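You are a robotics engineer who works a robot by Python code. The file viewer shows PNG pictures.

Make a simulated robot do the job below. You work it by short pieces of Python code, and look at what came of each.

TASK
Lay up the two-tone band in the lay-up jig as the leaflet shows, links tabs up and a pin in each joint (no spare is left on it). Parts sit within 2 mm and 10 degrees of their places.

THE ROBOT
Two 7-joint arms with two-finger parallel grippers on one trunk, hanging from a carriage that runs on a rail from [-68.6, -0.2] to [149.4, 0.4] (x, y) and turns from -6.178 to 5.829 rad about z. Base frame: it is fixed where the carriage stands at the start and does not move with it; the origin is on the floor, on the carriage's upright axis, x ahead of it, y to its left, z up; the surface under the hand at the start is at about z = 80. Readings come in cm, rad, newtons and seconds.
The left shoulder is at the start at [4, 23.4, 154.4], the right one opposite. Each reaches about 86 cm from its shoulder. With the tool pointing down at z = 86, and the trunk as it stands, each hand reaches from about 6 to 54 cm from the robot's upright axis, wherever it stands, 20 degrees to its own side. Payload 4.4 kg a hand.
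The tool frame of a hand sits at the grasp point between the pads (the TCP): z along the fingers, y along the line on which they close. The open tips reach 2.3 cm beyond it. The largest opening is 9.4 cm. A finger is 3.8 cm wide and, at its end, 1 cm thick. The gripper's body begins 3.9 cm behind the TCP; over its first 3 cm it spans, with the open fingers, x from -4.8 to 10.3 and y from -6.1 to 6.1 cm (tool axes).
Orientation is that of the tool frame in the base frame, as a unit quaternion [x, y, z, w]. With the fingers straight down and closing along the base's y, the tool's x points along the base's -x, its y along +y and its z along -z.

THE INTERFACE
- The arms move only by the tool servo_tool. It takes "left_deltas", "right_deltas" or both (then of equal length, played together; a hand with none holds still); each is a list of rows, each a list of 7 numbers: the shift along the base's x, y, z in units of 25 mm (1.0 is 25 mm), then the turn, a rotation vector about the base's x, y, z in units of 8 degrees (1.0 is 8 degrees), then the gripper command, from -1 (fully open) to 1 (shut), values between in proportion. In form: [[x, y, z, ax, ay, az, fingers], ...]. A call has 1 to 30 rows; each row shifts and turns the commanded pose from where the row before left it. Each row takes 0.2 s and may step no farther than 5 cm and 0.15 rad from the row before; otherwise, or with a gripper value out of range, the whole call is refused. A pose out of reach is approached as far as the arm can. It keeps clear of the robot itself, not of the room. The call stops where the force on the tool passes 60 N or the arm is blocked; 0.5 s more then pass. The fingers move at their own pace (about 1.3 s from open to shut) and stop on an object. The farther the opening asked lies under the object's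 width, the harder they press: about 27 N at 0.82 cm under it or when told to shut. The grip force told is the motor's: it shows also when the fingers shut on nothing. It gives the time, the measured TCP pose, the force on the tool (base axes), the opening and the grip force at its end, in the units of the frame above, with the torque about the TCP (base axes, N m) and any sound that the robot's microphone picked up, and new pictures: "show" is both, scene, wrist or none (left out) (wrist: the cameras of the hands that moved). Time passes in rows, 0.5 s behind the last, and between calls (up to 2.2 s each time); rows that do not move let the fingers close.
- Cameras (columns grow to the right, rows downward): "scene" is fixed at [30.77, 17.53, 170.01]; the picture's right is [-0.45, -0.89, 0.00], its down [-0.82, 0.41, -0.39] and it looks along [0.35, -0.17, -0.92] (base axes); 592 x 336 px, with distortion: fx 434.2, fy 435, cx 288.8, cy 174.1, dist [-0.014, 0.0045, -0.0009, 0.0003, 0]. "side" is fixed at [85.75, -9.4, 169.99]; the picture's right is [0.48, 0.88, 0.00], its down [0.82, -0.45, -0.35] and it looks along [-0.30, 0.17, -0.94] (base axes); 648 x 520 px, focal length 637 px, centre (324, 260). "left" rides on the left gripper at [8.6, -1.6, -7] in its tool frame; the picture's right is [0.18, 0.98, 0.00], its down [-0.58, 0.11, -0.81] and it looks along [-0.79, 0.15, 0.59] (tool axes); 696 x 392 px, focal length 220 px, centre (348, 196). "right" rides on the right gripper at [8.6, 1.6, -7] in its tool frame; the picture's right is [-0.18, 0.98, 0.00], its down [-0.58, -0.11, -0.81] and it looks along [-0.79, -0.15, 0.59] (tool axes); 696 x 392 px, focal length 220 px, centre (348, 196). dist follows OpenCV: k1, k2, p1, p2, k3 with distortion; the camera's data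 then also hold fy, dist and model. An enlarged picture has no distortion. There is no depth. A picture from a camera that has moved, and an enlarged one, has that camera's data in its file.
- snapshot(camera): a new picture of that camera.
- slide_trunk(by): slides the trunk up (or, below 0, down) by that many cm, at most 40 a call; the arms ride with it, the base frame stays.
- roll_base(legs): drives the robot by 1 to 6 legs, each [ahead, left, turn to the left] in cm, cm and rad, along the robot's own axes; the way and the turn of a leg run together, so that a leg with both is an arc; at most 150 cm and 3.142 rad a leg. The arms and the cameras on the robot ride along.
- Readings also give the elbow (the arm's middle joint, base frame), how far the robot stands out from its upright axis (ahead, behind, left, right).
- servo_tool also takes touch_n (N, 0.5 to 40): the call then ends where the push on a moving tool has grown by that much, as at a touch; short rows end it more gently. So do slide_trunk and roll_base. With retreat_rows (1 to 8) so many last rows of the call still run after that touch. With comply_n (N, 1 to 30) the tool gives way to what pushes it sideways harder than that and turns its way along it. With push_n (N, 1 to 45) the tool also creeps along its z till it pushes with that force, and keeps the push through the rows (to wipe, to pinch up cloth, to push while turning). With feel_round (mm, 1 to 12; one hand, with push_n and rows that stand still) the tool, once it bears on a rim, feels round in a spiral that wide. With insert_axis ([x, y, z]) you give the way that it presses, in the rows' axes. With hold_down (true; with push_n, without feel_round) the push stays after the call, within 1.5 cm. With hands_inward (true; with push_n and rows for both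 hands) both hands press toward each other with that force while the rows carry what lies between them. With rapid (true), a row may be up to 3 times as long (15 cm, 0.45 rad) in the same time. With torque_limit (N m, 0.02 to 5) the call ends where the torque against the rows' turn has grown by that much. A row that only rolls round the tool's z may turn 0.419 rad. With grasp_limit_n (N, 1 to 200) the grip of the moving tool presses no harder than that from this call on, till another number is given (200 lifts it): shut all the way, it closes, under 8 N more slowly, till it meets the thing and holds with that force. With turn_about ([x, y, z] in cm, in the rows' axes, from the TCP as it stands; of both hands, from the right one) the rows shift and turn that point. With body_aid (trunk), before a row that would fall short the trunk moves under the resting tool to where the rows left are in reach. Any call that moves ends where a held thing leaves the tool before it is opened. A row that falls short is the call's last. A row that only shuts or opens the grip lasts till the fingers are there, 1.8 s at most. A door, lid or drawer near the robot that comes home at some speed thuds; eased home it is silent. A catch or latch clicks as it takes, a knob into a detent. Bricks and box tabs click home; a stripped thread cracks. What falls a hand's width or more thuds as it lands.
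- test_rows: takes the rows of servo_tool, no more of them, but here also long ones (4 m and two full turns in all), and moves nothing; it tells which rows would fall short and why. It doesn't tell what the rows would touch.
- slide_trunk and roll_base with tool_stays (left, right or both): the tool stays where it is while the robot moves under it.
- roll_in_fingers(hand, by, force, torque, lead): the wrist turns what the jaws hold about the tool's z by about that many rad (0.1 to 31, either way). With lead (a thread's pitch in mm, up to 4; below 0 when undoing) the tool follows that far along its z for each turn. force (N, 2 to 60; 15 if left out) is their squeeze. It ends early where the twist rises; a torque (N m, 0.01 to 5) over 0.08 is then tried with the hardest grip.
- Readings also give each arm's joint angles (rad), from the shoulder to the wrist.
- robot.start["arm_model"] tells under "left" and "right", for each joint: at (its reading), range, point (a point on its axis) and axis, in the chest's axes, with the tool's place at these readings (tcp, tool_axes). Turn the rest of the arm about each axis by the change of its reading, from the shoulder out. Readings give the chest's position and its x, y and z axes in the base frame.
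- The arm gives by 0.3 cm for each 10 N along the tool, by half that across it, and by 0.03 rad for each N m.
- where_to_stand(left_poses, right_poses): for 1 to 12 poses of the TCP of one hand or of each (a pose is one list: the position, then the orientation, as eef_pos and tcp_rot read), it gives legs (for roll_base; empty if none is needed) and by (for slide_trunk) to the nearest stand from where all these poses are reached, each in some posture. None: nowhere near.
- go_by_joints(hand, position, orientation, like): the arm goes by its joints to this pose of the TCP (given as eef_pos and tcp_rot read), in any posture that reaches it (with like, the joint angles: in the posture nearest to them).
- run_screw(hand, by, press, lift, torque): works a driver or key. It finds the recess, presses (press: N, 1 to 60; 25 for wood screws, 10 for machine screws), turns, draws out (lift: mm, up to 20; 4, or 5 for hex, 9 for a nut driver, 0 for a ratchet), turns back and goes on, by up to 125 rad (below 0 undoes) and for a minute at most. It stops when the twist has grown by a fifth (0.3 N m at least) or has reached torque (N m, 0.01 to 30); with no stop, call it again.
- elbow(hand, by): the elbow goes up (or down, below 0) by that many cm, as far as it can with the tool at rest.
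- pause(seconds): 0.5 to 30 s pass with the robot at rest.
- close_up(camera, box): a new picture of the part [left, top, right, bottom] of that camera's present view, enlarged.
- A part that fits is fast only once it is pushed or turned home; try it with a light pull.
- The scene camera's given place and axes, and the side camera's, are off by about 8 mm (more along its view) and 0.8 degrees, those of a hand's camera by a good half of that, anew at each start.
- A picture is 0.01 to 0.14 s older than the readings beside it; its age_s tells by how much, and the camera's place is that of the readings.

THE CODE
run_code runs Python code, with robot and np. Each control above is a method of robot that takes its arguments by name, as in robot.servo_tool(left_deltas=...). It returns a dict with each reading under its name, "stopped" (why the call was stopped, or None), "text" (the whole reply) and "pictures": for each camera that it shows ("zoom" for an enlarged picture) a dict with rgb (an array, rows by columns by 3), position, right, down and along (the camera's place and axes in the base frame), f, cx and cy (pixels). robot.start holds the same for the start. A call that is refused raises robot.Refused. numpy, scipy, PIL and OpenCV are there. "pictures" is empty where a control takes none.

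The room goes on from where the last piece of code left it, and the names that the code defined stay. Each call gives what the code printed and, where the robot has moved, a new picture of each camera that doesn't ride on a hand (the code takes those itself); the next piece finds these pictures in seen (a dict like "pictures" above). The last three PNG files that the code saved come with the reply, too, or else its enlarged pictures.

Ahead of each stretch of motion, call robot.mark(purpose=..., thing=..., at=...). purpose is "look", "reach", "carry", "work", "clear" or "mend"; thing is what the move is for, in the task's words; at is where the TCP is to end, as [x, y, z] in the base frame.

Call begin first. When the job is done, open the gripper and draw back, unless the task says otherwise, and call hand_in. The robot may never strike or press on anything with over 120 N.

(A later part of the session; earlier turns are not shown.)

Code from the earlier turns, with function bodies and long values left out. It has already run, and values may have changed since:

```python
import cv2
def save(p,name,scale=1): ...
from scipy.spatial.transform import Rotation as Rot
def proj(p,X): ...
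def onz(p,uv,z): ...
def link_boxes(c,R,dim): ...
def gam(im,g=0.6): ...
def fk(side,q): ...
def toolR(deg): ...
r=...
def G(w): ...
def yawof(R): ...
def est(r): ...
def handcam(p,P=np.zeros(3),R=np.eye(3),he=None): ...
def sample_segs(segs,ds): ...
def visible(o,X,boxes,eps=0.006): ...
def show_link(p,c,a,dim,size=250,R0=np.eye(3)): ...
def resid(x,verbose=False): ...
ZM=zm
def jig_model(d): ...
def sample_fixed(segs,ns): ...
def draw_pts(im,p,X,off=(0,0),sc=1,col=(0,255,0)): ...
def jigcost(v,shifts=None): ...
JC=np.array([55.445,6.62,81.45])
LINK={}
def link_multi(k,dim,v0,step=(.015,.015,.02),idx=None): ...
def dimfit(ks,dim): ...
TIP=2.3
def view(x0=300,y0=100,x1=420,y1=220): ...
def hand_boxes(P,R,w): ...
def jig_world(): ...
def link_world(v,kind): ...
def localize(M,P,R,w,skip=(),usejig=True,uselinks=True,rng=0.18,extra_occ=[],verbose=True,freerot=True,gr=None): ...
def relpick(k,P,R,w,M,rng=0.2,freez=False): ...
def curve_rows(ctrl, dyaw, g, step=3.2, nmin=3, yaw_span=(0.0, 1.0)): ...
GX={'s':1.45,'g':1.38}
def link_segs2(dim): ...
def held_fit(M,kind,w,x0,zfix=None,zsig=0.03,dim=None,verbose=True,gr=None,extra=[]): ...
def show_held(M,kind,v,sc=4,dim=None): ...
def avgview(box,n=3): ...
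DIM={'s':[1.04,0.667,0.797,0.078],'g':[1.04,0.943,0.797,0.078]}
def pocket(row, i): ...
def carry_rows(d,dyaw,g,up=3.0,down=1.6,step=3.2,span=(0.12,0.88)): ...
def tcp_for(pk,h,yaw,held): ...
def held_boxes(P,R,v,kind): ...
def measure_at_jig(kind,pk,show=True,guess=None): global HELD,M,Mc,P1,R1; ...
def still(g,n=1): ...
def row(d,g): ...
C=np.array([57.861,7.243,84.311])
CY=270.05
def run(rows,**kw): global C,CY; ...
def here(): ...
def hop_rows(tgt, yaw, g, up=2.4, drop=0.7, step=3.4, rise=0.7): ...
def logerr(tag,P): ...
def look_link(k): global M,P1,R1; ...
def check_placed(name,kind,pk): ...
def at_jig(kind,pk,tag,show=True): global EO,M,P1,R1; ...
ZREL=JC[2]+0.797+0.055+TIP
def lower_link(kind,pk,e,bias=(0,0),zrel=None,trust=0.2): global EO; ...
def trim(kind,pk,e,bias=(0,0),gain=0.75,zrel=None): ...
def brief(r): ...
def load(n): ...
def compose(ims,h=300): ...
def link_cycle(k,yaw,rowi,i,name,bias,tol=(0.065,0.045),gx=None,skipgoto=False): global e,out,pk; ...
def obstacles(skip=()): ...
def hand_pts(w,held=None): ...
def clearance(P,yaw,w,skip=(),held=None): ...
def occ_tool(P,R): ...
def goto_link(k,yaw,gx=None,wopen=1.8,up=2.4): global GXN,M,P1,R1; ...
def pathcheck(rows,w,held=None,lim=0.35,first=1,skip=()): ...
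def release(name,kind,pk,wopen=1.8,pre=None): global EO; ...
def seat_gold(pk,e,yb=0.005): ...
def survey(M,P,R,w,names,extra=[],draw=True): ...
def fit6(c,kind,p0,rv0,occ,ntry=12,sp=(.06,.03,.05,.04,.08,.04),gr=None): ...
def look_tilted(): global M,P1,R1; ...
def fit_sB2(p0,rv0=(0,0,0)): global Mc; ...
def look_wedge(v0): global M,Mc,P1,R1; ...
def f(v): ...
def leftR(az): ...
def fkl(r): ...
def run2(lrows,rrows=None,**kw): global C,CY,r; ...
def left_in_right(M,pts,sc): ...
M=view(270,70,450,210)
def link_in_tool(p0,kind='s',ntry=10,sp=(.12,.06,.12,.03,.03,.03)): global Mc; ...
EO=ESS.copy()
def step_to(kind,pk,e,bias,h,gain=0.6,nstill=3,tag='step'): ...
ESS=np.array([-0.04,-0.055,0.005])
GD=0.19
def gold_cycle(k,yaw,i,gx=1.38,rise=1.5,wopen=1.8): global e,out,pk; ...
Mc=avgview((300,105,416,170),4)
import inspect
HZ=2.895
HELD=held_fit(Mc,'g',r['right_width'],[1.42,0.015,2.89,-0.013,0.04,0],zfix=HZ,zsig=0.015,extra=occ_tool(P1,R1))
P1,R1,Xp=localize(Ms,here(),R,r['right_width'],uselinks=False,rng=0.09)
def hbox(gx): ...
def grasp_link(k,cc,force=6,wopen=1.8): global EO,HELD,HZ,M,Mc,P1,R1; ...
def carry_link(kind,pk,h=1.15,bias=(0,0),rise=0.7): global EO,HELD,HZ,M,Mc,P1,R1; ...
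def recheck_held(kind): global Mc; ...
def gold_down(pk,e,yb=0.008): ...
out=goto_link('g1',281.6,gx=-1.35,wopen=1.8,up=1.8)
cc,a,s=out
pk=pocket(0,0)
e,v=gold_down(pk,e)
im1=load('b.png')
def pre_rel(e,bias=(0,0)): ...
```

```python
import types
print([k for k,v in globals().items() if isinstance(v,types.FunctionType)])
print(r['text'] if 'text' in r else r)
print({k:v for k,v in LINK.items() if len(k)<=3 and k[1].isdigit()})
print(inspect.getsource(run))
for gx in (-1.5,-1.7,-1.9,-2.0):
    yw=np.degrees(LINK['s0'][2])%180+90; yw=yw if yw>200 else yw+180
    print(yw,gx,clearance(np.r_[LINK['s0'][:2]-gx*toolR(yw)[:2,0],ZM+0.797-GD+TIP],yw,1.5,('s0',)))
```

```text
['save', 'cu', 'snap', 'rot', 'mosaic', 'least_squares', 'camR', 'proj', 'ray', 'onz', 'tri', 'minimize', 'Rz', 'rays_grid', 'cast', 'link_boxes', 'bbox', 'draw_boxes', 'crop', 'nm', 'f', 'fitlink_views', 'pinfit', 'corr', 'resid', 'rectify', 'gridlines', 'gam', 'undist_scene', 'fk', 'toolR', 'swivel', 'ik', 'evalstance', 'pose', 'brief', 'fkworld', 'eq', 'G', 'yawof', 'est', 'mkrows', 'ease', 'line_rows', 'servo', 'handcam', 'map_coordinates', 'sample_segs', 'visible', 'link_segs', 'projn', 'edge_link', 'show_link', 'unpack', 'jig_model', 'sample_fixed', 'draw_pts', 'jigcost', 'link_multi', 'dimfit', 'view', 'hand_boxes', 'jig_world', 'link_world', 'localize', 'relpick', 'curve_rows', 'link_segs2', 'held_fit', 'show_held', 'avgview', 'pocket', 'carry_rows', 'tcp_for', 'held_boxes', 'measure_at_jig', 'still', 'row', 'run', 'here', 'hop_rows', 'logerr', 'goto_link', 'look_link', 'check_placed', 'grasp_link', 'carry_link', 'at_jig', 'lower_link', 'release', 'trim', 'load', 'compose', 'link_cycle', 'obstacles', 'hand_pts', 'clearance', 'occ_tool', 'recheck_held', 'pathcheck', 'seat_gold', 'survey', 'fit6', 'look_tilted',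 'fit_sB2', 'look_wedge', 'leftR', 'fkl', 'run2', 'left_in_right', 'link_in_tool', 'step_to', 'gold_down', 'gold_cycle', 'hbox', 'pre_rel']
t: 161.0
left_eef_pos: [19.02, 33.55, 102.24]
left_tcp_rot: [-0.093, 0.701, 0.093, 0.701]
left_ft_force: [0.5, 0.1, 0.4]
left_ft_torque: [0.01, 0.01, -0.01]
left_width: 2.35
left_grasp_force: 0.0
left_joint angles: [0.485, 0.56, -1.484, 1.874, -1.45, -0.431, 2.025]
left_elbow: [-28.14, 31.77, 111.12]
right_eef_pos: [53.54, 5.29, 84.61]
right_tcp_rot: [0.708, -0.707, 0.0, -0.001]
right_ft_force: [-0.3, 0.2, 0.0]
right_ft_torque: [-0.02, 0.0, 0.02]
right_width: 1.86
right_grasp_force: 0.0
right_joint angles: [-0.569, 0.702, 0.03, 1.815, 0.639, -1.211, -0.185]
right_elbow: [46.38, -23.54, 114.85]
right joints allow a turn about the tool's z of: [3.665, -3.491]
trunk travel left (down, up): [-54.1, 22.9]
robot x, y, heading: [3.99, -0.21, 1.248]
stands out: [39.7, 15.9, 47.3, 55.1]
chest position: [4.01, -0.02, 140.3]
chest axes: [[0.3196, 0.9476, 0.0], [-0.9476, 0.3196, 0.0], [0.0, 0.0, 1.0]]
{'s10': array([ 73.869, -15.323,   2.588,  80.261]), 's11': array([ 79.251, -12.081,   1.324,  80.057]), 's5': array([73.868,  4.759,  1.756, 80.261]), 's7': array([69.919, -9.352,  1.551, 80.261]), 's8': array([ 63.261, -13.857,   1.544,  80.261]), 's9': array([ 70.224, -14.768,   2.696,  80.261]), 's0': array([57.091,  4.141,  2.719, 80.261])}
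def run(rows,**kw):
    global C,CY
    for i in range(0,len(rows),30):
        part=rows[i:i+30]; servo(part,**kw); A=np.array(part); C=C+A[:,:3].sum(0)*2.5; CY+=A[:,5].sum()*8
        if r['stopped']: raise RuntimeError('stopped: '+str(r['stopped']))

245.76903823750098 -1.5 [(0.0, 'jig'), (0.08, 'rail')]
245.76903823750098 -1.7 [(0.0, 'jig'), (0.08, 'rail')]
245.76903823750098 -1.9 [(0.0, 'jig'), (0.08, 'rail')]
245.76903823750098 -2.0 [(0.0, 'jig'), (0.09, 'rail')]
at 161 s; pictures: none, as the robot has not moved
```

```python
def predict(P,yaw,q0=None,P0=None,y0=None,n=25,chest=None):
    q=np.array(r['right_joint angles'] if q0 is None else q0,float); A=np.array(r['chest axes']).T; o=np.array(r['chest position']) if chest is None else np.array(chest)
    p0,R0,_=fk('right',q); P0=A@p0+o; y0=CY if y0 is None else y0; worst=99
    for t in np.linspace(0,1,n+1)[1:]:
        Pt=A.T@(P0+(np.array(P)-P0)*t-o); Rt=A.T@toolR(y0+(yaw-y0)*t)
        for it in range(3):
            p,R,pts=fk('right',q); er=np.r_[(Pt-p)/100,Rot.from_matrix(Rt@R.T).as_rotvec()]; J=np.zeros((6,7))
            for j in range(7):
                q2=q.copy(); q2[j]+=1e-5; p2,R2,_=fk('right',q2); J[:,j]=np.r_[(p2-p)/100,Rot.from_matrix(R2@R.T).as_rotvec()]/1e-5
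            q+=np.linalg.pinv(J)@er
        el=A@fk('right',q)[2][3]+o; worst=min(worst,(el[1]+19.45)*.872+(el[2]-80.3)*.489)
    return q.round(2),el.round(0),round(worst,1)
for k,yw in [('s5',190.6),('s5',370.6),('s7',178.9),('s7',358.9),('s8',178.5),('s8',358.5),('s11',165.8),('s11',345.8),('s9',64.5),('s9',424.5),('s10',58.3),('s10',418.3)]:
    P=np.r_[LINK[k][:2]-1.45*toolR(yw)[:2,0],83.2]; print(k,yw,*predict(P,yw),clearance(P,yw,1.8,(k,)))
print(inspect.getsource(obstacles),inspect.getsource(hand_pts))
```

```text
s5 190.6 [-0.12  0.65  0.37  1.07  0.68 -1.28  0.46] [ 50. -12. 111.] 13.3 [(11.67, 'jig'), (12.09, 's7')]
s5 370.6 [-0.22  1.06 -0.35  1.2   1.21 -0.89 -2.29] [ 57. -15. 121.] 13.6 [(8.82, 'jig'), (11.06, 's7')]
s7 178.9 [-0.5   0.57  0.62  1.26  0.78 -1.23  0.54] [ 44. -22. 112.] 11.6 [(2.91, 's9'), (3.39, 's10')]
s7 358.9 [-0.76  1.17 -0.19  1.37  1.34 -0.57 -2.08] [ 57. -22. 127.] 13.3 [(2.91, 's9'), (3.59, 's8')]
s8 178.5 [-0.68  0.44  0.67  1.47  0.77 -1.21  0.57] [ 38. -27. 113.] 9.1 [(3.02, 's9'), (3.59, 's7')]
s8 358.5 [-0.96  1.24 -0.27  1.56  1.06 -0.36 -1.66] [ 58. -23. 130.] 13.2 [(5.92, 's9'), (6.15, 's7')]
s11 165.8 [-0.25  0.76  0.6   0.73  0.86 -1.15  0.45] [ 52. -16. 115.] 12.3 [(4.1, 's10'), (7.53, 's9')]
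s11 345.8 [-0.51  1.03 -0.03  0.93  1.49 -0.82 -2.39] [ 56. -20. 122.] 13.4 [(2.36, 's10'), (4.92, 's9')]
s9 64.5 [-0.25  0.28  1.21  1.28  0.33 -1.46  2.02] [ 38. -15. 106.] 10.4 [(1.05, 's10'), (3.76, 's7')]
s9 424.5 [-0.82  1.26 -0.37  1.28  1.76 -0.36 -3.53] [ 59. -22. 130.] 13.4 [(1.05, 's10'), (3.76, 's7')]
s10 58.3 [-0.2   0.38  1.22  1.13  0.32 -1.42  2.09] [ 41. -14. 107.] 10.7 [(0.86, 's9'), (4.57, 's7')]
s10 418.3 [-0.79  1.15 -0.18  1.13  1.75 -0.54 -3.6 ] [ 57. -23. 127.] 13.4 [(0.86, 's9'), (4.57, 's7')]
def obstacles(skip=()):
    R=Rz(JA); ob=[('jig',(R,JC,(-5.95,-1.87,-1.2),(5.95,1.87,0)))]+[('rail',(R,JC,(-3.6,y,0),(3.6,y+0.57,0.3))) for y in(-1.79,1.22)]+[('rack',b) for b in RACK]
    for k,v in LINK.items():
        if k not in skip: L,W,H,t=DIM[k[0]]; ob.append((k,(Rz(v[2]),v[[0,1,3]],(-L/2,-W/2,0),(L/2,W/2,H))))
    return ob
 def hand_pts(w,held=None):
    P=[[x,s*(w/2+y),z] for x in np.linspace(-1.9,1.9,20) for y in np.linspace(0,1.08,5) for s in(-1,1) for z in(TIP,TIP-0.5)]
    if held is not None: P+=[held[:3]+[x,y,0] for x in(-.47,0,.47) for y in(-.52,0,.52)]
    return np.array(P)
at 161 s; pictures: none, as the robot has not moved
```

```python
def look_link(k,loc=True):
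    global P1,R1,M
    P,R=est(r); w=r['right_width']; Pg=0.7*here()+0.3*P
    M=view(60,10,696,250)
    if loc: P1,R1,Xp=localize(M,Pg,R,w,rng=0.12); logerr('pre',P1)
    else: P1,R1,Xp=Pg,R,jig_world()[0][0]
    c,cc,a,s=relpick(k,P1,R1,w,M); print('link',cc,'map',LINK[k][:2],'yaw %.1f'%np.degrees(a),'score %.2f'%s,'in tool',(cc-P1)@R1)
    im=gam(M['rgb'],0.8)
    im=cv2.resize(draw_pts(im,c,Xp) if loc else im,None,fx=0.3,fy=0.3,interpolation=cv2.INTER_AREA); t=show_link(c,cc,a,DIM[k[0]],im.shape[0])
    save(np.hstack([im,t]),'a.png'); return cc,a,s
def goto_link(k,yaw,gx=None,wopen=1.8,up=2.4,loc=True,test=False):
    global P1,R1,M,GXN
    GXN=GX[k[0]] if gx is None else gx
    tgt=np.r_[LINK[k][:2]-GXN*toolR(yaw)[:2,0],LINK[k][3]+0.797+0.9+TIP]
    rows=hop_rows(tgt,yaw,G(wopen),up=up); pathcheck(rows,wopen)
    if test: print(robot.test_rows(right_deltas=rows[:30])['text']); return
    robot.mark(purpose='reach',thing='steel link' if k[0]=='s' else 'gold link',at=[float(tgt[0]),float(tgt[1]),float(tgt[2]-0.9-GD)])
    run(rows); return look_link(k,loc)
goto_link('s5',190.6,test=True); goto_link('s5',370.6,test=True)
```

```text
path rows 14 least clearance (0.74, 'gP1', np.float64(1.0))
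every row is in reach
path rows 16 least clearance (0.74, 'gP1', np.float64(1.0))
every row is in reach
at 161 s; pictures: scene, side
```

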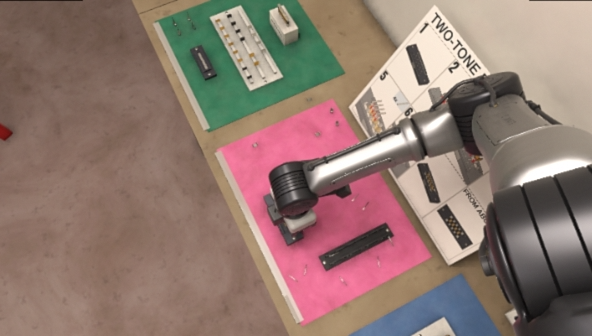

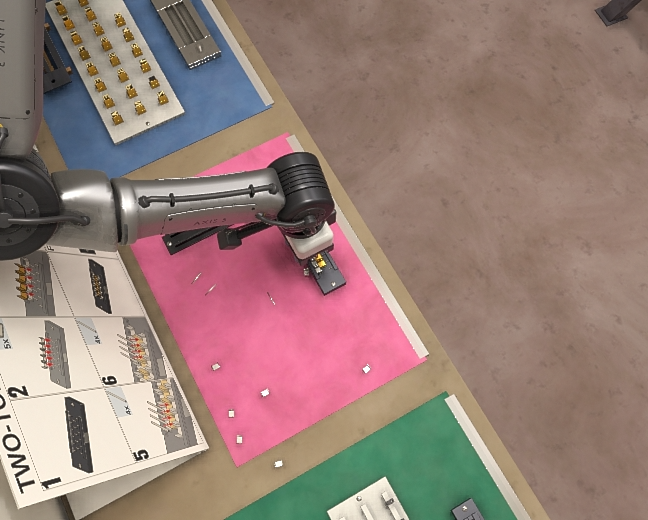

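```python
out=goto_link('s5',190.6,loc=False); print(out, here(), est(r)[0])
c,cc2,a2,s2=relpick('s5',P1,R1,r['right_width'],M,freez=True); print(cc2,s2)
```

```text
path rows 14 least clearance (0.74, 'gP1', np.float64(1.0))
t 164.1  w 1.86 F [-0.1 -0.5  0.1] elb [ 50. -12. 111.] leaf 22 q7 0.468
link [73.864  4.752 80.261] map [73.868  4.759] yaw 99.7 score 0.72 in tool [ 1.437 -0.016  3.994]
(array([73.864,  4.752, 80.261]), np.float64(1.739249848103553), np.float64(0.7182438589065554)) [75.294  5.026 84.258] [75.286  5.012 84.23 ]
[73.768  4.751 80.395] 0.7303539757215403
at 164 s; pictures: scene, side, a.png
```

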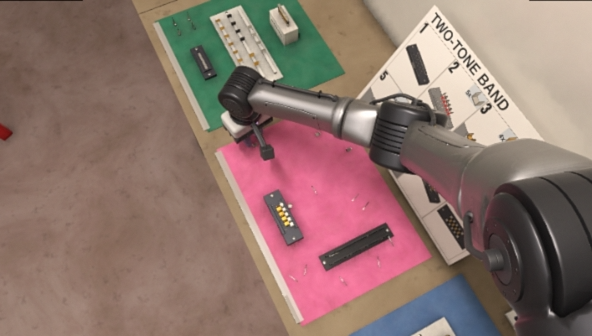

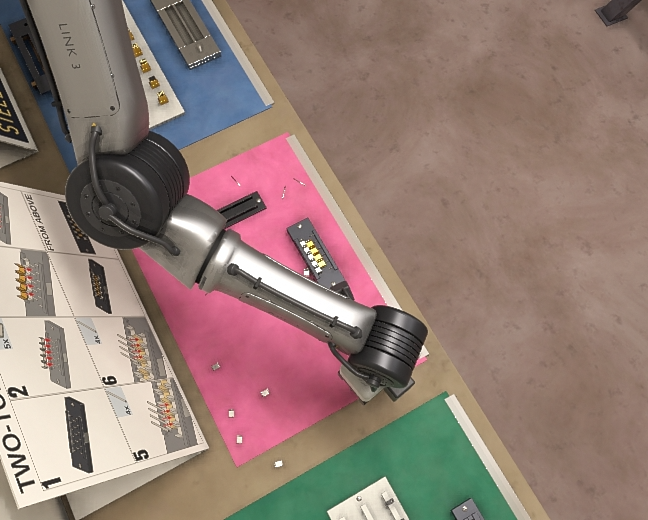

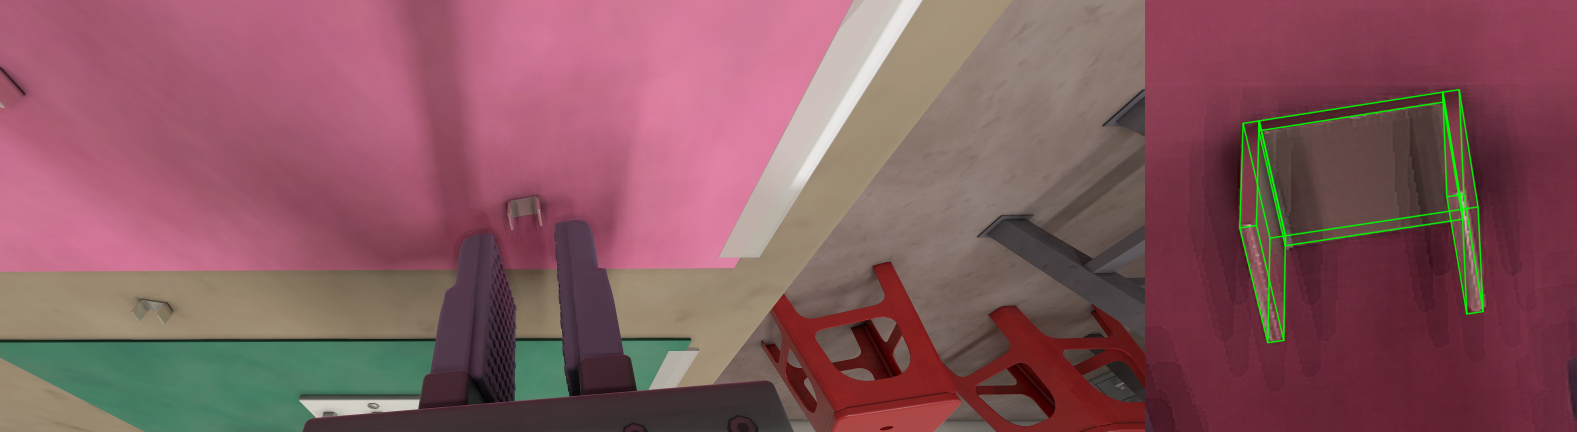

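```python
def grasp_link(k,cc,force=6,wopen=1.8,loc=True):
    global P1,R1,HELD,HZ,EO,M,Mc
    yaw=yawof(R1); tgt=np.r_[cc[:2]-GXN*toolR(yaw)[:2,0],cc[2]+0.797-GD+TIP]
    EO=0.5*(P1-C)+0.5*ESS if loc else P1-C; d=tgt-here(); g=G(wopen)
    run([row([d[0],d[1],d[2]*0.45],g),row([0,0,d[2]*0.4],g),row([0,0,d[2]*0.15],g)]+still(g,1)+still(1,1),grasp_limit_n=force)
    P,R=est(r); w=r['right_width']; zb=cc[2]; old=LINK.pop(k)
    if loc: M=view(60,10,696,250); P1,R1,Xp=localize(M,here(),R,w,rng=0.09,extra_occ=link_world(old,k[0])[1]); logerr('grasp',P1)
    else: P1,R1=0.7*here()+0.3*P,R
    EO=ESS.copy(); HZ=P1[2]-zb+(R1@[GXN,0,0])[2]
    Mc=avgview(hbox(GXN),3); HELD=held_fit(Mc,k[0],w,[GXN,0,HZ,0,0,0],zfix=HZ,zsig=0.015); v2=held_fit(Mc,k[0],w,HELD)
    print('HZ loc',HZ,'free',v2[2],'width',w)
    if abs(v2[2]-HZ)<0.15: HZ=0.45*HZ+0.55*v2[2]
    HELD=held_fit(Mc,k[0],w,v2,zfix=HZ,zsig=0.015); save(show_held(Mc,k[0],HELD,3),'b.png')
    assert 0.97<w<1.1
cc,a,s=out
grasp_link('s5',cc,loc=False); im1=load('b.png'); pk=pocket(1,4); e=carry_link('s',pk,bias=(0,0.11)); compose([im1,load('b.png'),load('a.png')],380)
```

```text
t 166.1  w 1.06 F [ 0.  0. -0.] elb [ 50. -11. 111.] leaf 22 q7 0.456
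held base [1.404 0.022 2.903] rot [-0.5 -1.4  0.3] score 0.758
held base [1.414 0.024 2.889] rot [-0.6 -1.4  0.1] score 0.759
HZ loc 2.904846166307552 free 2.8891801111294977 width 1.06
held base [1.412 0.024 2.894] rot [-0.6 -1.3  0.1] score 0.758
path rows 14 least clearance (0.35, 'gP3', np.float64(14.0))
t 169.3  w 1.04 F [-0.5 -0.7  0. ] elb [ 48. -20. 114.] leaf 16 q7 -0.239
held base [1.451 0.031 2.84 ] rot [-1.4 -1.  -0.3] score 0.784
held base [1.425 0.025 2.872] rot [-1.3 -1.1 -0.2] score 0.781
loc n 2278 shift [-0.04   0.011  0.053] rot(deg) [ 0.025 -0.017 -0.015] score 0.62
err vs command hover [-0.08  -0.044  0.058]
hover tcp [57.824  9.033 85.547] yaw 269.82 tilt [0.02 0.19] part rel place [-0.047  0.118  1.221]
at 169 s; pictures: scene, side, c.png
```

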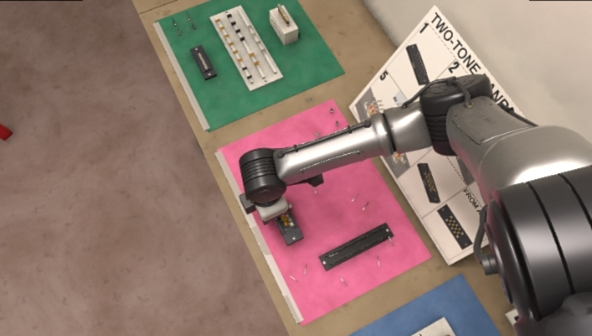

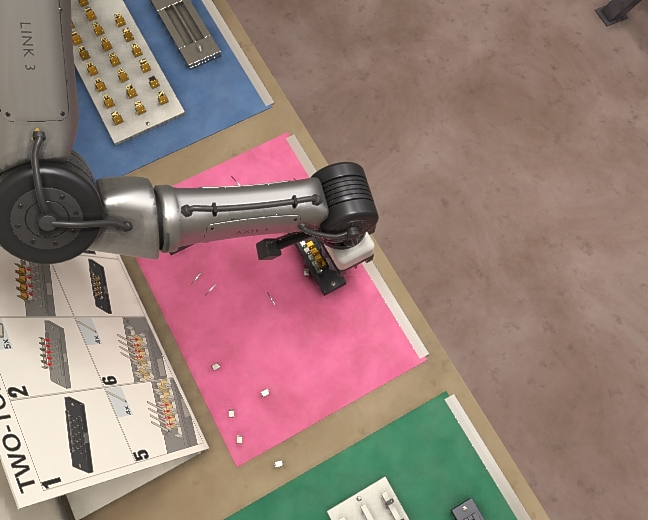

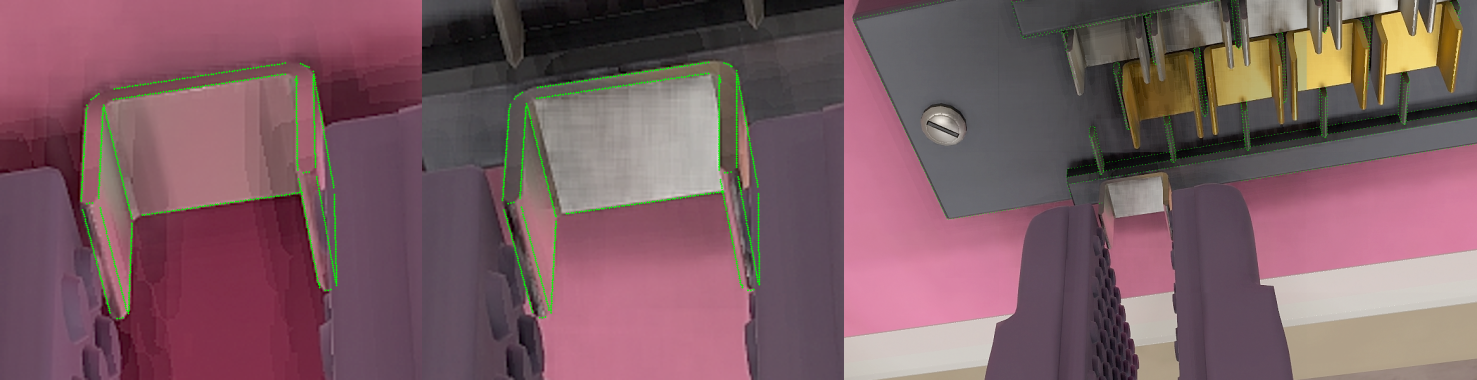

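```python
def front_down(pk,e,yb=-0.022,yp=0.10):
    if abs(e[0])>0.11 or abs(e[1]-yp)>0.08: e=step_to('s',pk,e,(0,yp),0.98,gain=0.6)
    e=step_to('s',pk,e,(0,yp),0.48,gain=0.4,nstill=2)
    e=step_to('s',pk,e,(0,yb),0.38,gain=0.75)
    hrel=ZREL-JC[2]-HZ
    for t in range(3):
        if abs(e[1]-yb)<0.035 and abs(e[0])<0.065 and e[2]<hrel+0.045: break
        e=step_to('s',pk,e,(0,yb),hrel+0.01 if abs(e[1]-yb)<0.07 else e[2],gain=0.45)
    v=recheck_held('s'); print('held change',v[:3]-HELD[:3],np.degrees(v[3:]-HELD[3:]))
    return e,v
def finish_front(i):
    global e,v
    e,v=front_down(pk,e); im1=load('b.png')
    if -0.06<e[1]<0.02 and abs(e[0])<0.075 and np.abs(np.degrees(v[3:]-HELD[3:])).max()<2.5 and e[2]<0.34:
        release('sF%d'%i,'s',pk,pre=pre_rel(e)); compose([im1,load('b.png')],400)
    else: print('NOT RELEASED')
finish_front(4)
```

```text
t 170.3  w 1.04 F [-0.1 -0.3  0.3] elb [ 48. -20. 113.] leaf 16 q7 -0.248
loc n 2189 shift [ 0.005 -0.007  0.012] rot(deg) [-0.003 -0.008 -0.023] score 0.63
err vs command step [-0.075 -0.051  0.07 ]
step tcp [57.848  9.019 84.818] yaw 269.82 tilt [0.01 0.16] part rel place [-0.024  0.102  0.493]
t 171.2  w 1.04 F [-0.2 -0.2 -0. ] elb [ 48. -20. 113.] leaf 16 q7 -0.248
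loc n 2159 shift [-0.072 -0.     0.011] rot(deg) [-0.009 -0.027 -0.014] score 0.63
err vs command step [-0.148 -0.051  0.08 ]
step tcp [57.794  8.926 84.716] yaw 269.82 tilt [0.03 0.15] part rel place [-0.077  0.009  0.391]
t 172.1  w 1.04 F [-0.2 -0.1 -0.1] elb [ 48. -20. 113.] leaf 16 q7 -0.251
loc n 2149 shift [ 0.059 -0.032  0.001] rot(deg) [-0.002 -0.029 -0.044] score 0.65
err vs command step [-0.089 -0.083  0.082]
step tcp [57.887  8.88  84.615] yaw 269.79 tilt [0.03 0.16] part rel place [ 0.016 -0.037  0.29 ]
held base [1.422 0.022 2.877] rot [-0.7 -1.1 -0. ] score 0.824
held change [-0.003 -0.003  0.005] [ 0.55  -0.043  0.209]
t 173.0  w 1.82 F [-0.1  0.4  0.1] elb [ 48. -20. 113.] leaf 16 q7 -0.251
loc n 2200 shift [ 0.001  0.006 -0.049] rot(deg) [-0.016  0.011 -0.005] score 0.64
placed sF4 offset mm [-0.15 -0.07  0.  ] yaw -0.7 score 0.78
at 173 s; pictures: scene, side, c.png
```

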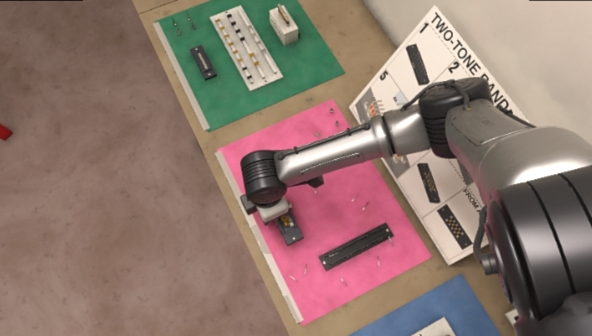

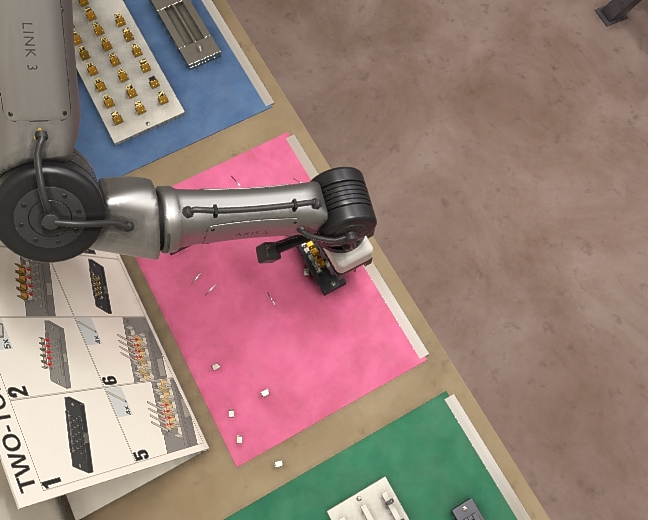

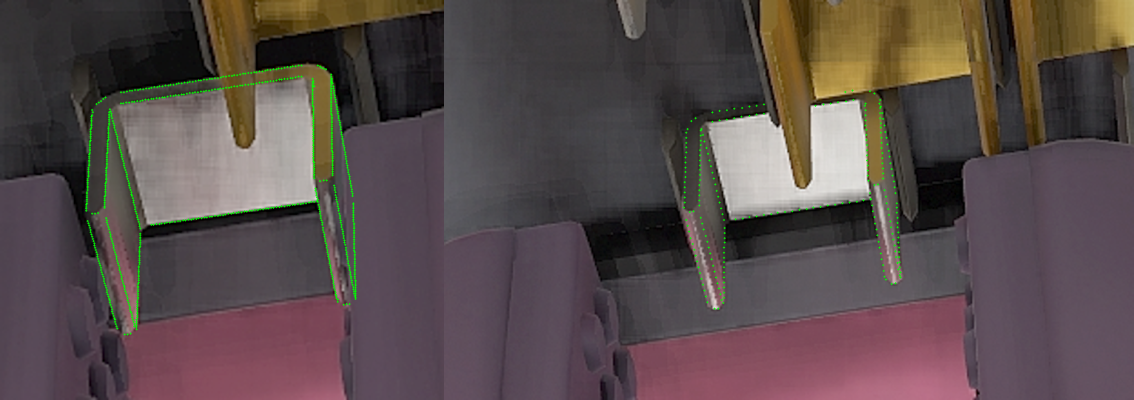

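```python
print(predict(np.r_[LINK['s7'][:2]-1.45*toolR(178.9)[:2,0],83.2],178.9))
out=goto_link('s7',178.9,loc=False); print(out)
```

```text
(array([-0.49,  0.57,  0.62,  1.26,  0.77, -1.23,  0.53]), array([ 44., -22., 112.]), np.float64(12.8))
path rows 15 least clearance (0.74, 'gP2', np.float64(1.0))
t 176.3  w 1.82 F [-0.1  0.2 -0.6] elb [ 44. -22. 113.] leaf 13 q7 0.541
link [69.906 -9.401 80.261] map [69.919 -9.352] yaw 88.6 score 0.73 in tool [ 1.435 -0.047  4.005]
(array([69.906, -9.401, 80.261]), np.float64(1.5468183916974503), np.float64(0.7326718252270467))
at 176 s; pictures: scene, side, a.png
```

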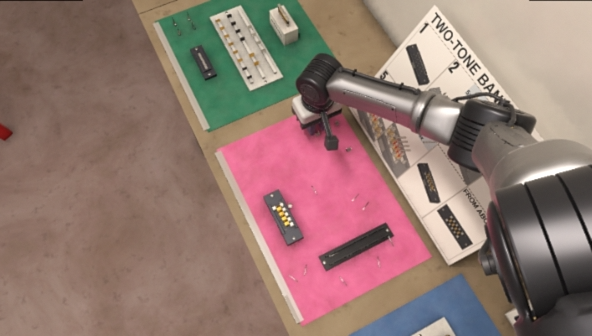

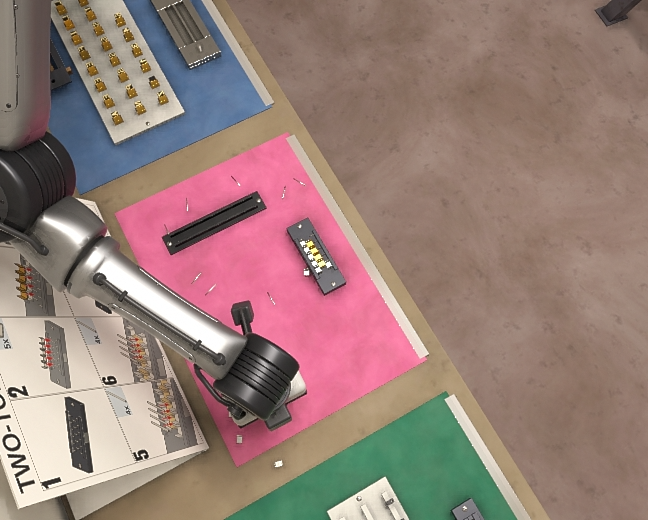

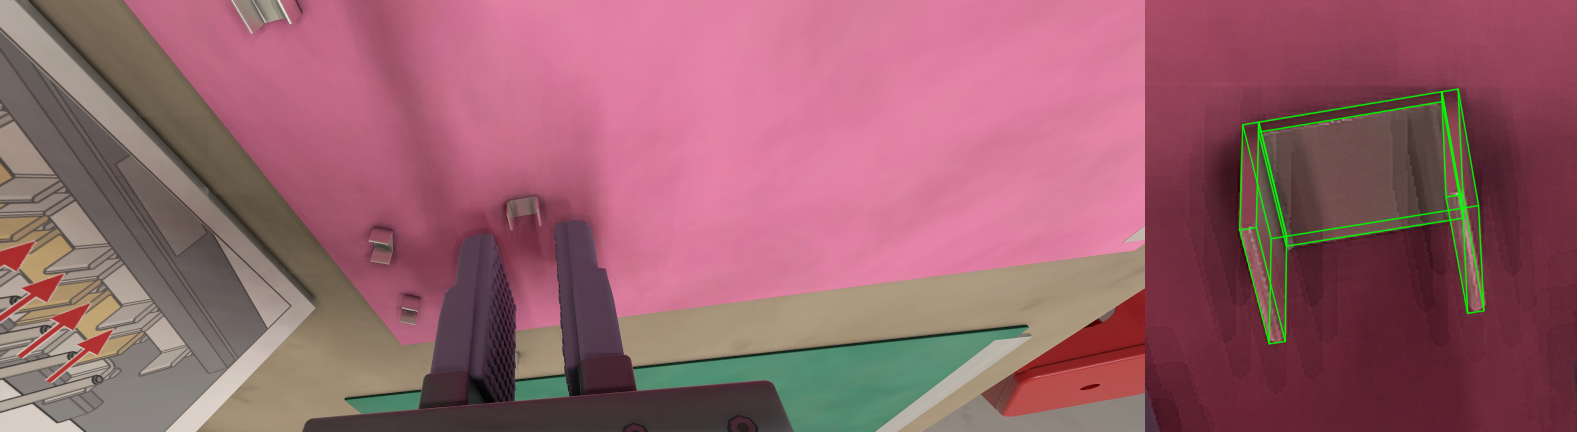

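```python
cc,a,s=out
c=handcam(M,P1,R1)
for k in ('s9','s10'):
    _,c2,a2,s2=relpick(k,P1,R1,r['right_width'],M,rng=0.3); print(k,c2,np.degrees(a2),s2,LINK[k])
print('leaflet corner',onz(c,np.array([[316,309]])/0.3,80.1) if False else onz(c,np.array([316,309])/0.3,80.1), onz(c,np.array([2,3])/0.3,80.1))
grasp_link('s7',cc,loc=False); im1=load('b.png'); pk=pocket(1,3); e=carry_link('s',pk,bias=(0.02,0.10)); compose([im1,load('b.png'),load('a.png')],380)
```

```text
s9 [ 70.22  -14.789  80.261] 154.47468835364162 0.7446857244217285 [ 70.224 -14.768   2.696  80.261]
s10 [ 73.897 -15.374  80.261] 148.4318094116852 0.617660823240632 [ 73.869 -15.323   2.588  80.261]
leaflet corner [ 73.482 -19.94   80.1  ] [ 62.006 -20.211  80.1  ]
t 178.0  w 1.06 F [ 0.  -0.1  0.3] elb [ 44. -22. 112.] leaf 13 q7 0.524
held base [ 1.368 -0.025  2.906] rot [ 2. -1.  0.] score 0.794
held base [ 1.371 -0.025  2.902] rot [ 2.  -1.   0.1] score 0.794
HZ loc 2.906220151646347 free 2.9021170270869927 width 1.06
held base [ 1.368 -0.025  2.905] rot [ 2. -1.  0.] score 0.794
path rows 15 least clearance (0.35, 'gP2', np.float64(15.0))
t 181.2  w 1.02 F [ 0.  -0.1  0.6] elb [ 48. -20. 114.] leaf 16 q7 -0.213
held base [1.492 0.    2.752] rot [ 1.3  0.3 -0.3] score 0.786
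held base [ 1.376 -0.026  2.899] rot [ 1.9 -0.1  0.2] score 0.767
loc n 2278 shift [-0.087  0.04   0.046] rot(deg) [ 0.039  0.013 -0.004] score 0.62
err vs command hover [-0.127 -0.015  0.051]
hover tcp [56.549  9.005 85.551] yaw 270.00 tilt [-0.26 -0.2 ] part rel place [-0.081  0.122  1.207]
at 181 s; pictures: scene, side, c.png
```

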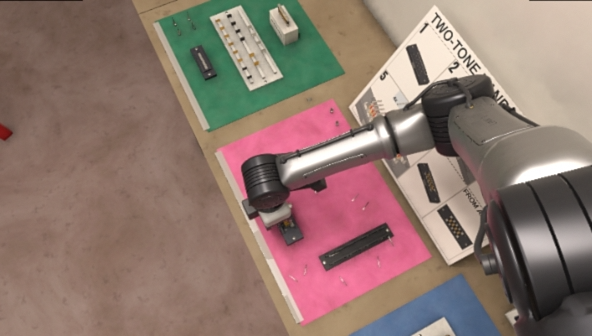

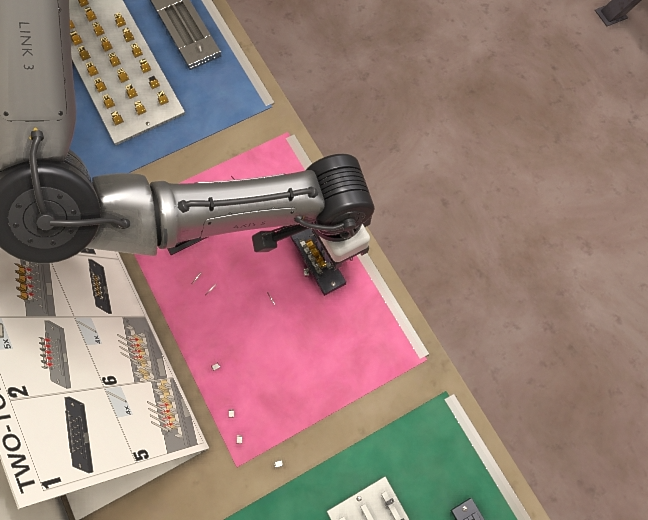

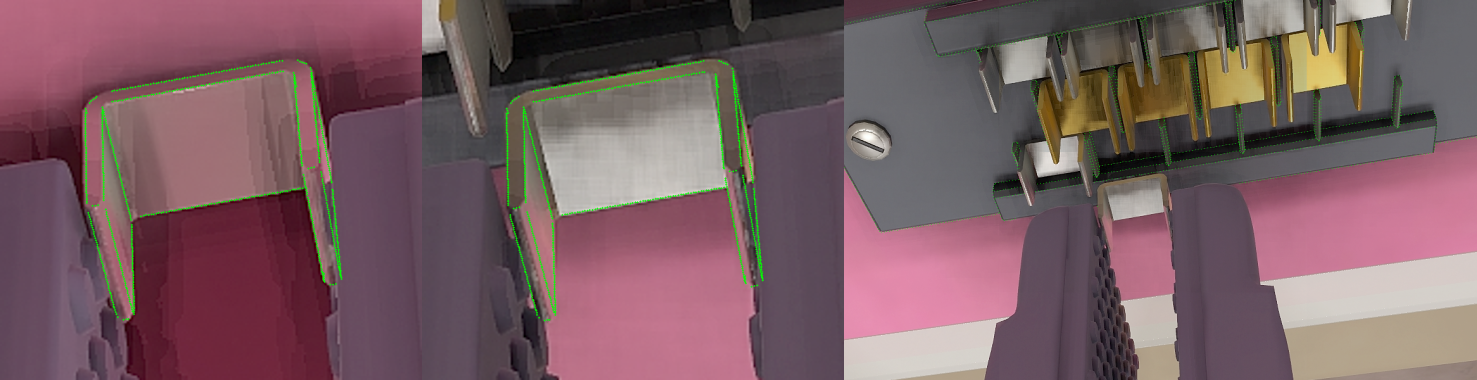

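```python
finish_front(3)
```

```text
t 182.3  w 1.02 F [ 0.2  0.1 -0.2] elb [ 48. -20. 114.] leaf 16 q7 -0.222
loc n 2146 shift [ 0.016 -0.003  0.022] rot(deg) [ 0.024 -0.016 -0.037] score 0.62
err vs command step [-0.11  -0.018  0.073]
step tcp [56.598  8.993 84.846] yaw 269.96 tilt [-0.31 -0.14] part rel place [-0.036  0.113  0.5  ]
t 183.2  w 1.02 F [ 0.4  0.1 -0.1] elb [ 48. -20. 114.] leaf 16 q7 -0.223
loc n 2124 shift [-0.016 -0.01  -0.044] rot(deg) [ 0.019 -0.    -0.001] score 0.63
err vs command step [-0.127 -0.028  0.029]
step tcp [56.608  8.882 84.682] yaw 270.00 tilt [-0.32 -0.14] part rel place [-0.025  0.002  0.336]
t 184.1  w 1.02 F [-0.  0.  0.] elb [ 48. -20. 114.] leaf 16 q7 -0.225
loc n 2131 shift [ 0.041 -0.033  0.013] rot(deg) [ 0.03  -0.012  0.014] score 0.64
err vs command step [-0.085 -0.061  0.042]
step tcp [56.661  8.838 84.617] yaw 270.01 tilt [-0.31 -0.13] part rel place [ 0.028 -0.042  0.271]
held base [ 1.366 -0.02   2.903] rot [ 1.2 -0.  -0.3] score 0.808
held change [-0.01   0.006  0.004] [-0.707  0.049 -0.539]
t 185.0  w 1.82 F [0.8 0.9 0.4] elb [ 48. -20. 114.] leaf 16 q7 -0.225
loc n 2089 shift [ 0.008 -0.002 -0.003] rot(deg) [ 0.024 -0.004  0.   ] score 0.62
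placed sF3 offset mm [-0.01 -1.06  0.  ] yaw -2.7 score 0.70
at 185 s; pictures: scene, side, c.png
```

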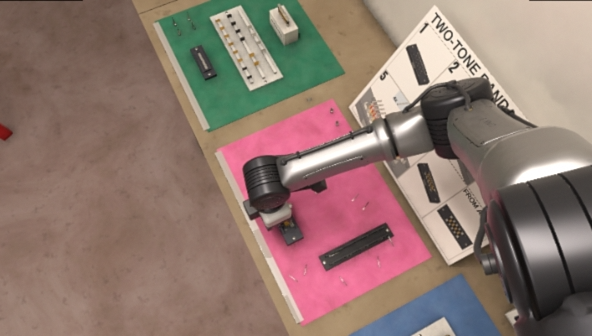

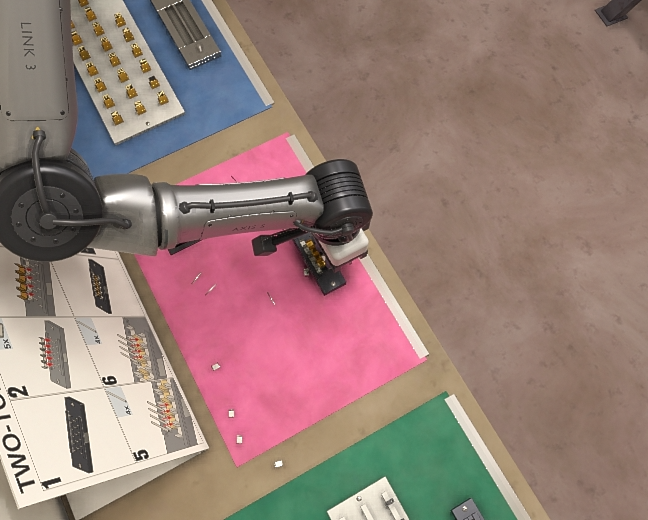

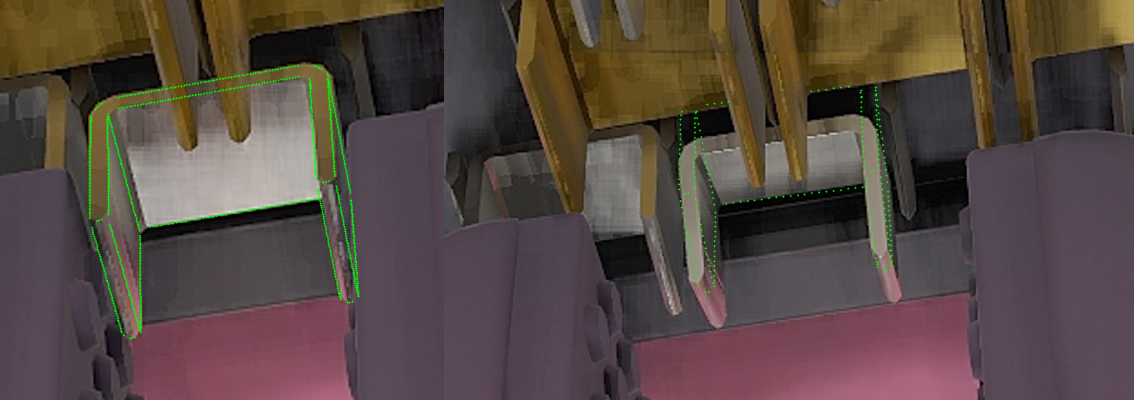

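```python
P,R=est(r); w=r['right_width']; M=view(200,60,560,200); P1,R1,Xp=localize(M,here(),R,w,uselinks=False,rng=0.09)
Mt=avgview((290,95,406,160),3); save(gam(Mt['rgb'],0.7),'a.png',2); print(P1,r['right_ft_force'])
```

```text
loc n 2109 shift [-0.037 -0.009  0.035] rot(deg) [ 0.041 -0.008  0.005] score 0.62
[56.657  8.836 84.617] [0.8, 0.9, 0.4]
at 185 s; pictures: a.png
```

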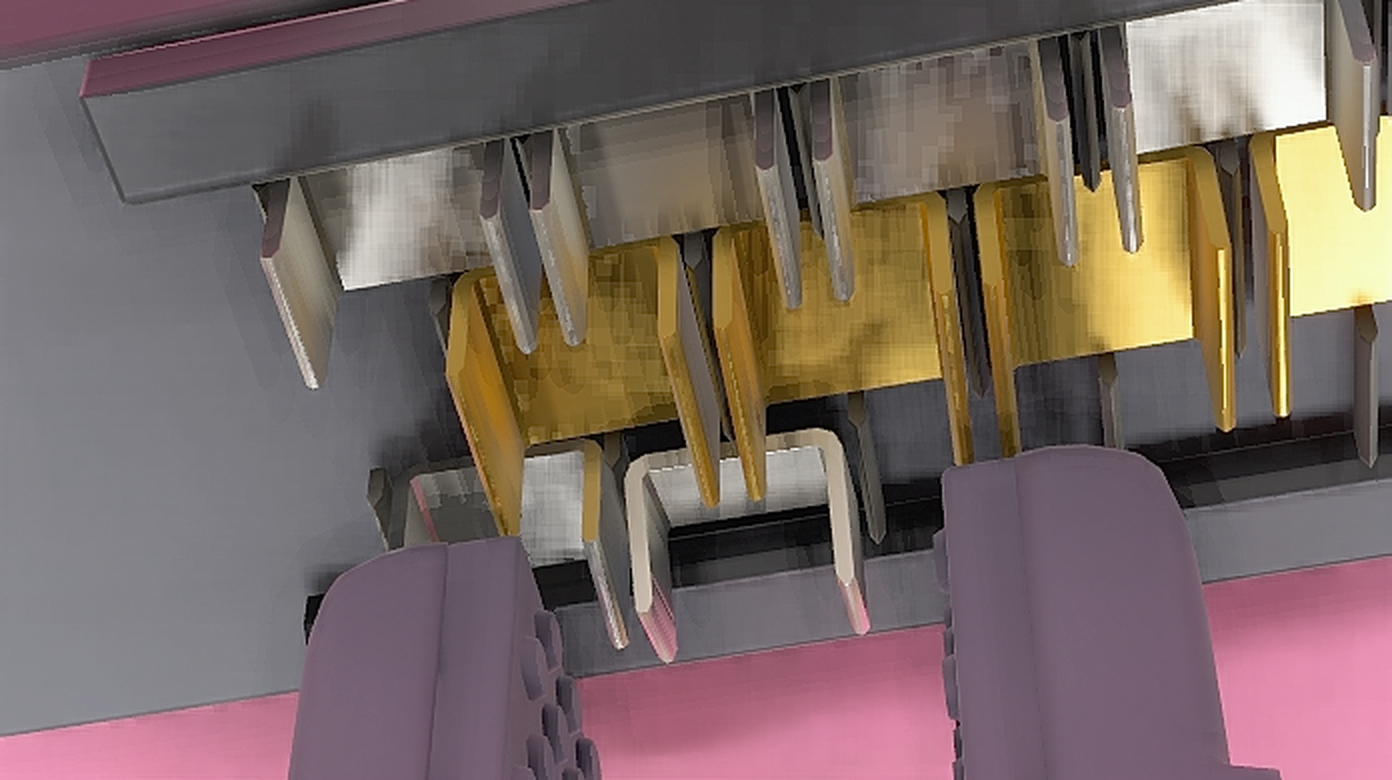

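```python
c=handcam(Mt,P1,R1); c['rgb']=Mt['rgb']
occ=hand_boxes(P1,R1,w)+jig_world()[1]+[b for k,v in LINK.items() if k!='sF3' for b in link_world(v,k[0])[1]]
outs=fit6(c,'s',pk+[0,-0.05,0.15],[-0.45,0,0],occ,sp=(.02,.05,.04,.08,.03,.03))
for o in outs[:4]: print(o[0][:3]-pk,np.degrees(o[0][3:]),round(o[1],3))
v6=outs[0][0]; R6=Rot.from_rotvec(v6[3:]).as_matrix()
L,W,H,t=DIM['s']
for nme,q in dict(backbot=[0,-W/2,0],frontbot=[0,W/2,0],backtop=[0,-W/2,H],fronttop=[0,W/2,H]).items(): print(nme,v6[:3]+R6@q-[pk[0],JC[1],JC[2]])
Pl,Dl,Wl=sample_segs(link_segs2(DIM['s']),0.03); X=Pl@R6.T+v6[:3]
im=cv2.resize(gam(Mt['rgb'],0.7),None,fx=2,fy=2,interpolation=cv2.INTER_CUBIC)
for u in proj(c,X[visible(c['position'],X,occ+link_boxes(v6[:3],R6,DIM['s']))])*2: cv2.circle(im,(int(u[0]),int(u[1])),1,(0,255,0),-1)
save(im[330:760,480:1050],'a.png',2)
```

```text
[ 0.004 -0.135  0.181] [-26.694  -0.555  -0.171] -0.882
[ 0.003 -0.138  0.184] [-26.693  -0.529  -0.133] -0.882
[ 0.002 -0.142  0.189] [-26.736  -0.548  -0.174] -0.882
[ 0.003 -0.136  0.182] [-26.756  -0.515  -0.182] -0.882
backbot [0.002 0.444 0.33 ]
frontbot [0.005 1.04  0.031]
backtop [-0.005  0.802  1.042]
fronttop [-0.001  1.398  0.743]
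at 185 s; pictures: a.png
```

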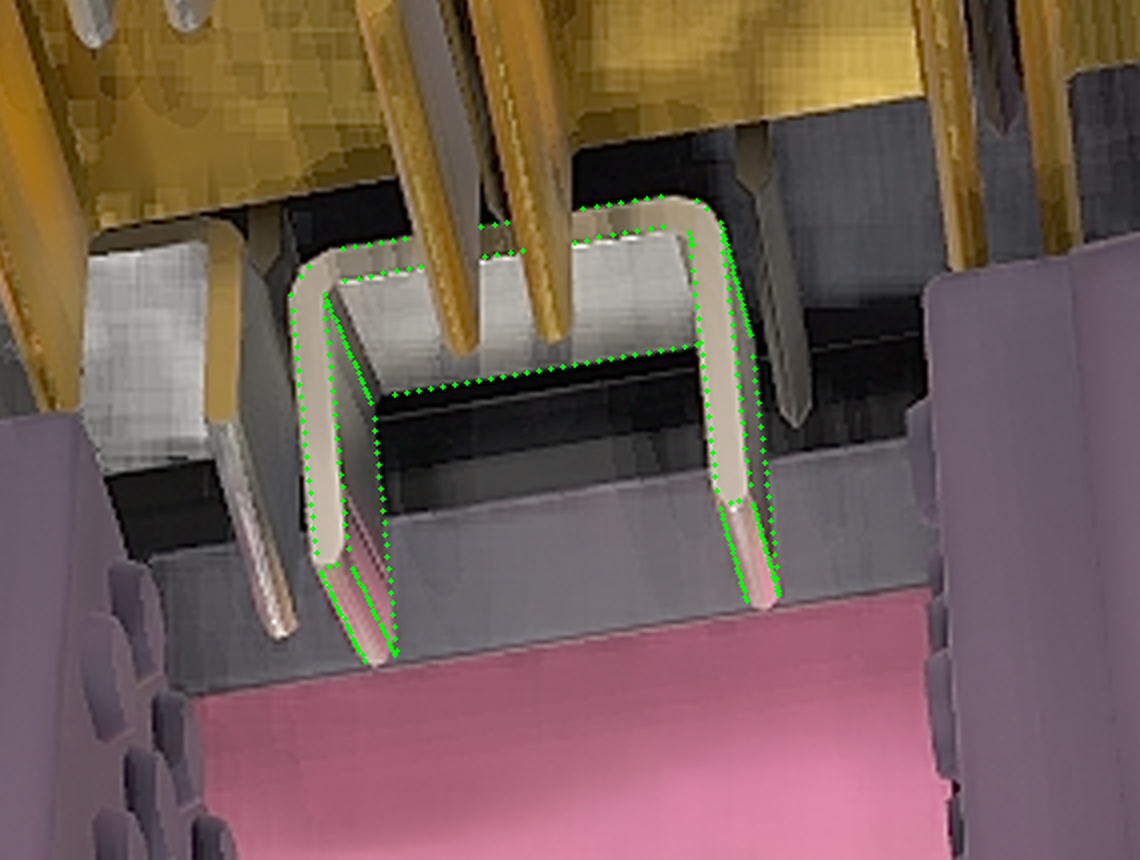

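```python
robot.mark(purpose='mend',thing='steel link',at=[56.65,8.98,84.6])
run([row([-0.005,0.14,-0.01],G(1.8))]+still(G(1.8),1)+still(1,1),grasp_limit_n=6)
def look_mend(p0,rv0,name='sF3',box=(290,105,406,170),ntry=8):
    global P1,R1,M,Mt,v6,R6
    P,R=est(r); w=r['right_width']; M=view(200,60,560,230); old=LINK.pop(name,None)
    P1,R1,Xp=localize(M,here(),R,w,uselinks=False,rng=0.15,extra_occ=link_boxes(p0,Rot.from_rotvec(rv0).as_matrix(),DIM['s'])); logerr('mend',P1)
    Mt=avgview(box,3); c=handcam(Mt,P1,R1); c['rgb']=Mt['rgb']
    occ=hand_boxes(P1,R1,w)+jig_world()[1]+[b for k,v in LINK.items() for b in link_world(v,k[0])[1]]
    outs=fit6(c,'s',p0,rv0,occ,sp=(.02,.04,.03,.06,.03,.03),ntry=ntry)
    for o in outs[:2]: print(o[0][:3]-pk,np.degrees(o[0][3:]),round(o[1],3))
    v6=outs[0][0]; R6=Rot.from_rotvec(v6[3:]).as_matrix(); L,W,H,t=DIM['s']
    print({nme:(v6[:3]+R6@q-[pk[0],JC[1],JC[2]]).round(3).tolist() for nme,q in dict(backbot=[0,-W/2,0],foot=[0,W/2,0],backtop=[0,-W/2,H]).items()})
    print('in tool',(v6[:3]-P1)@R1,'finger corner',P1+R1@[1.87,0,TIP]-[pk[0],JC[1],JC[2]])
    Pl,Dl,Wl=sample_segs(link_segs2(DIM['s']),0.03); X=Pl@R6.T+v6[:3]
    im=cv2.resize(gam(Mt['rgb'],0.7),None,fx=1.6,fy=1.6,interpolation=cv2.INTER_CUBIC)
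    for u in proj(c,X[visible(c['position'],X,occ+link_boxes(v6[:3],R6,DIM['s']))])*1.6: cv2.circle(im,(int(u[0]),int(u[1])),1,(0,255,0),-1)
    save(im,'a.png',1)
look_mend(v6[:3].copy(),v6[3:].copy(),box=(290,95,406,160))
```

```text
t 186.7  w 1.02 F [ 0.   0.2 -0.1] elb [ 48. -20. 113.] leaf 16 q7 -0.223
loc n 2143 shift [-0.077 -0.005  0.045] rot(deg) [ 0.054 -0.031 -0.006] score 0.64
err vs command mend [-0.117 -0.06   0.05 ]
[-0.028 -0.09   0.145] [-26.871  -1.636  -0.53 ] -0.869
[-0.028 -0.088  0.144] [-26.688  -1.609  -0.452] -0.869
{'backbot': [-0.033, 0.49, 0.295], 'foot': [-0.022, 1.085, -0.006], 'backtop': [-0.053, 0.851, 1.006]}
in tool [ 1.566 -0.019  3.025] finger corner [-0.043  0.485  0.87 ]
at 187 s; pictures: scene, side, a.png
```

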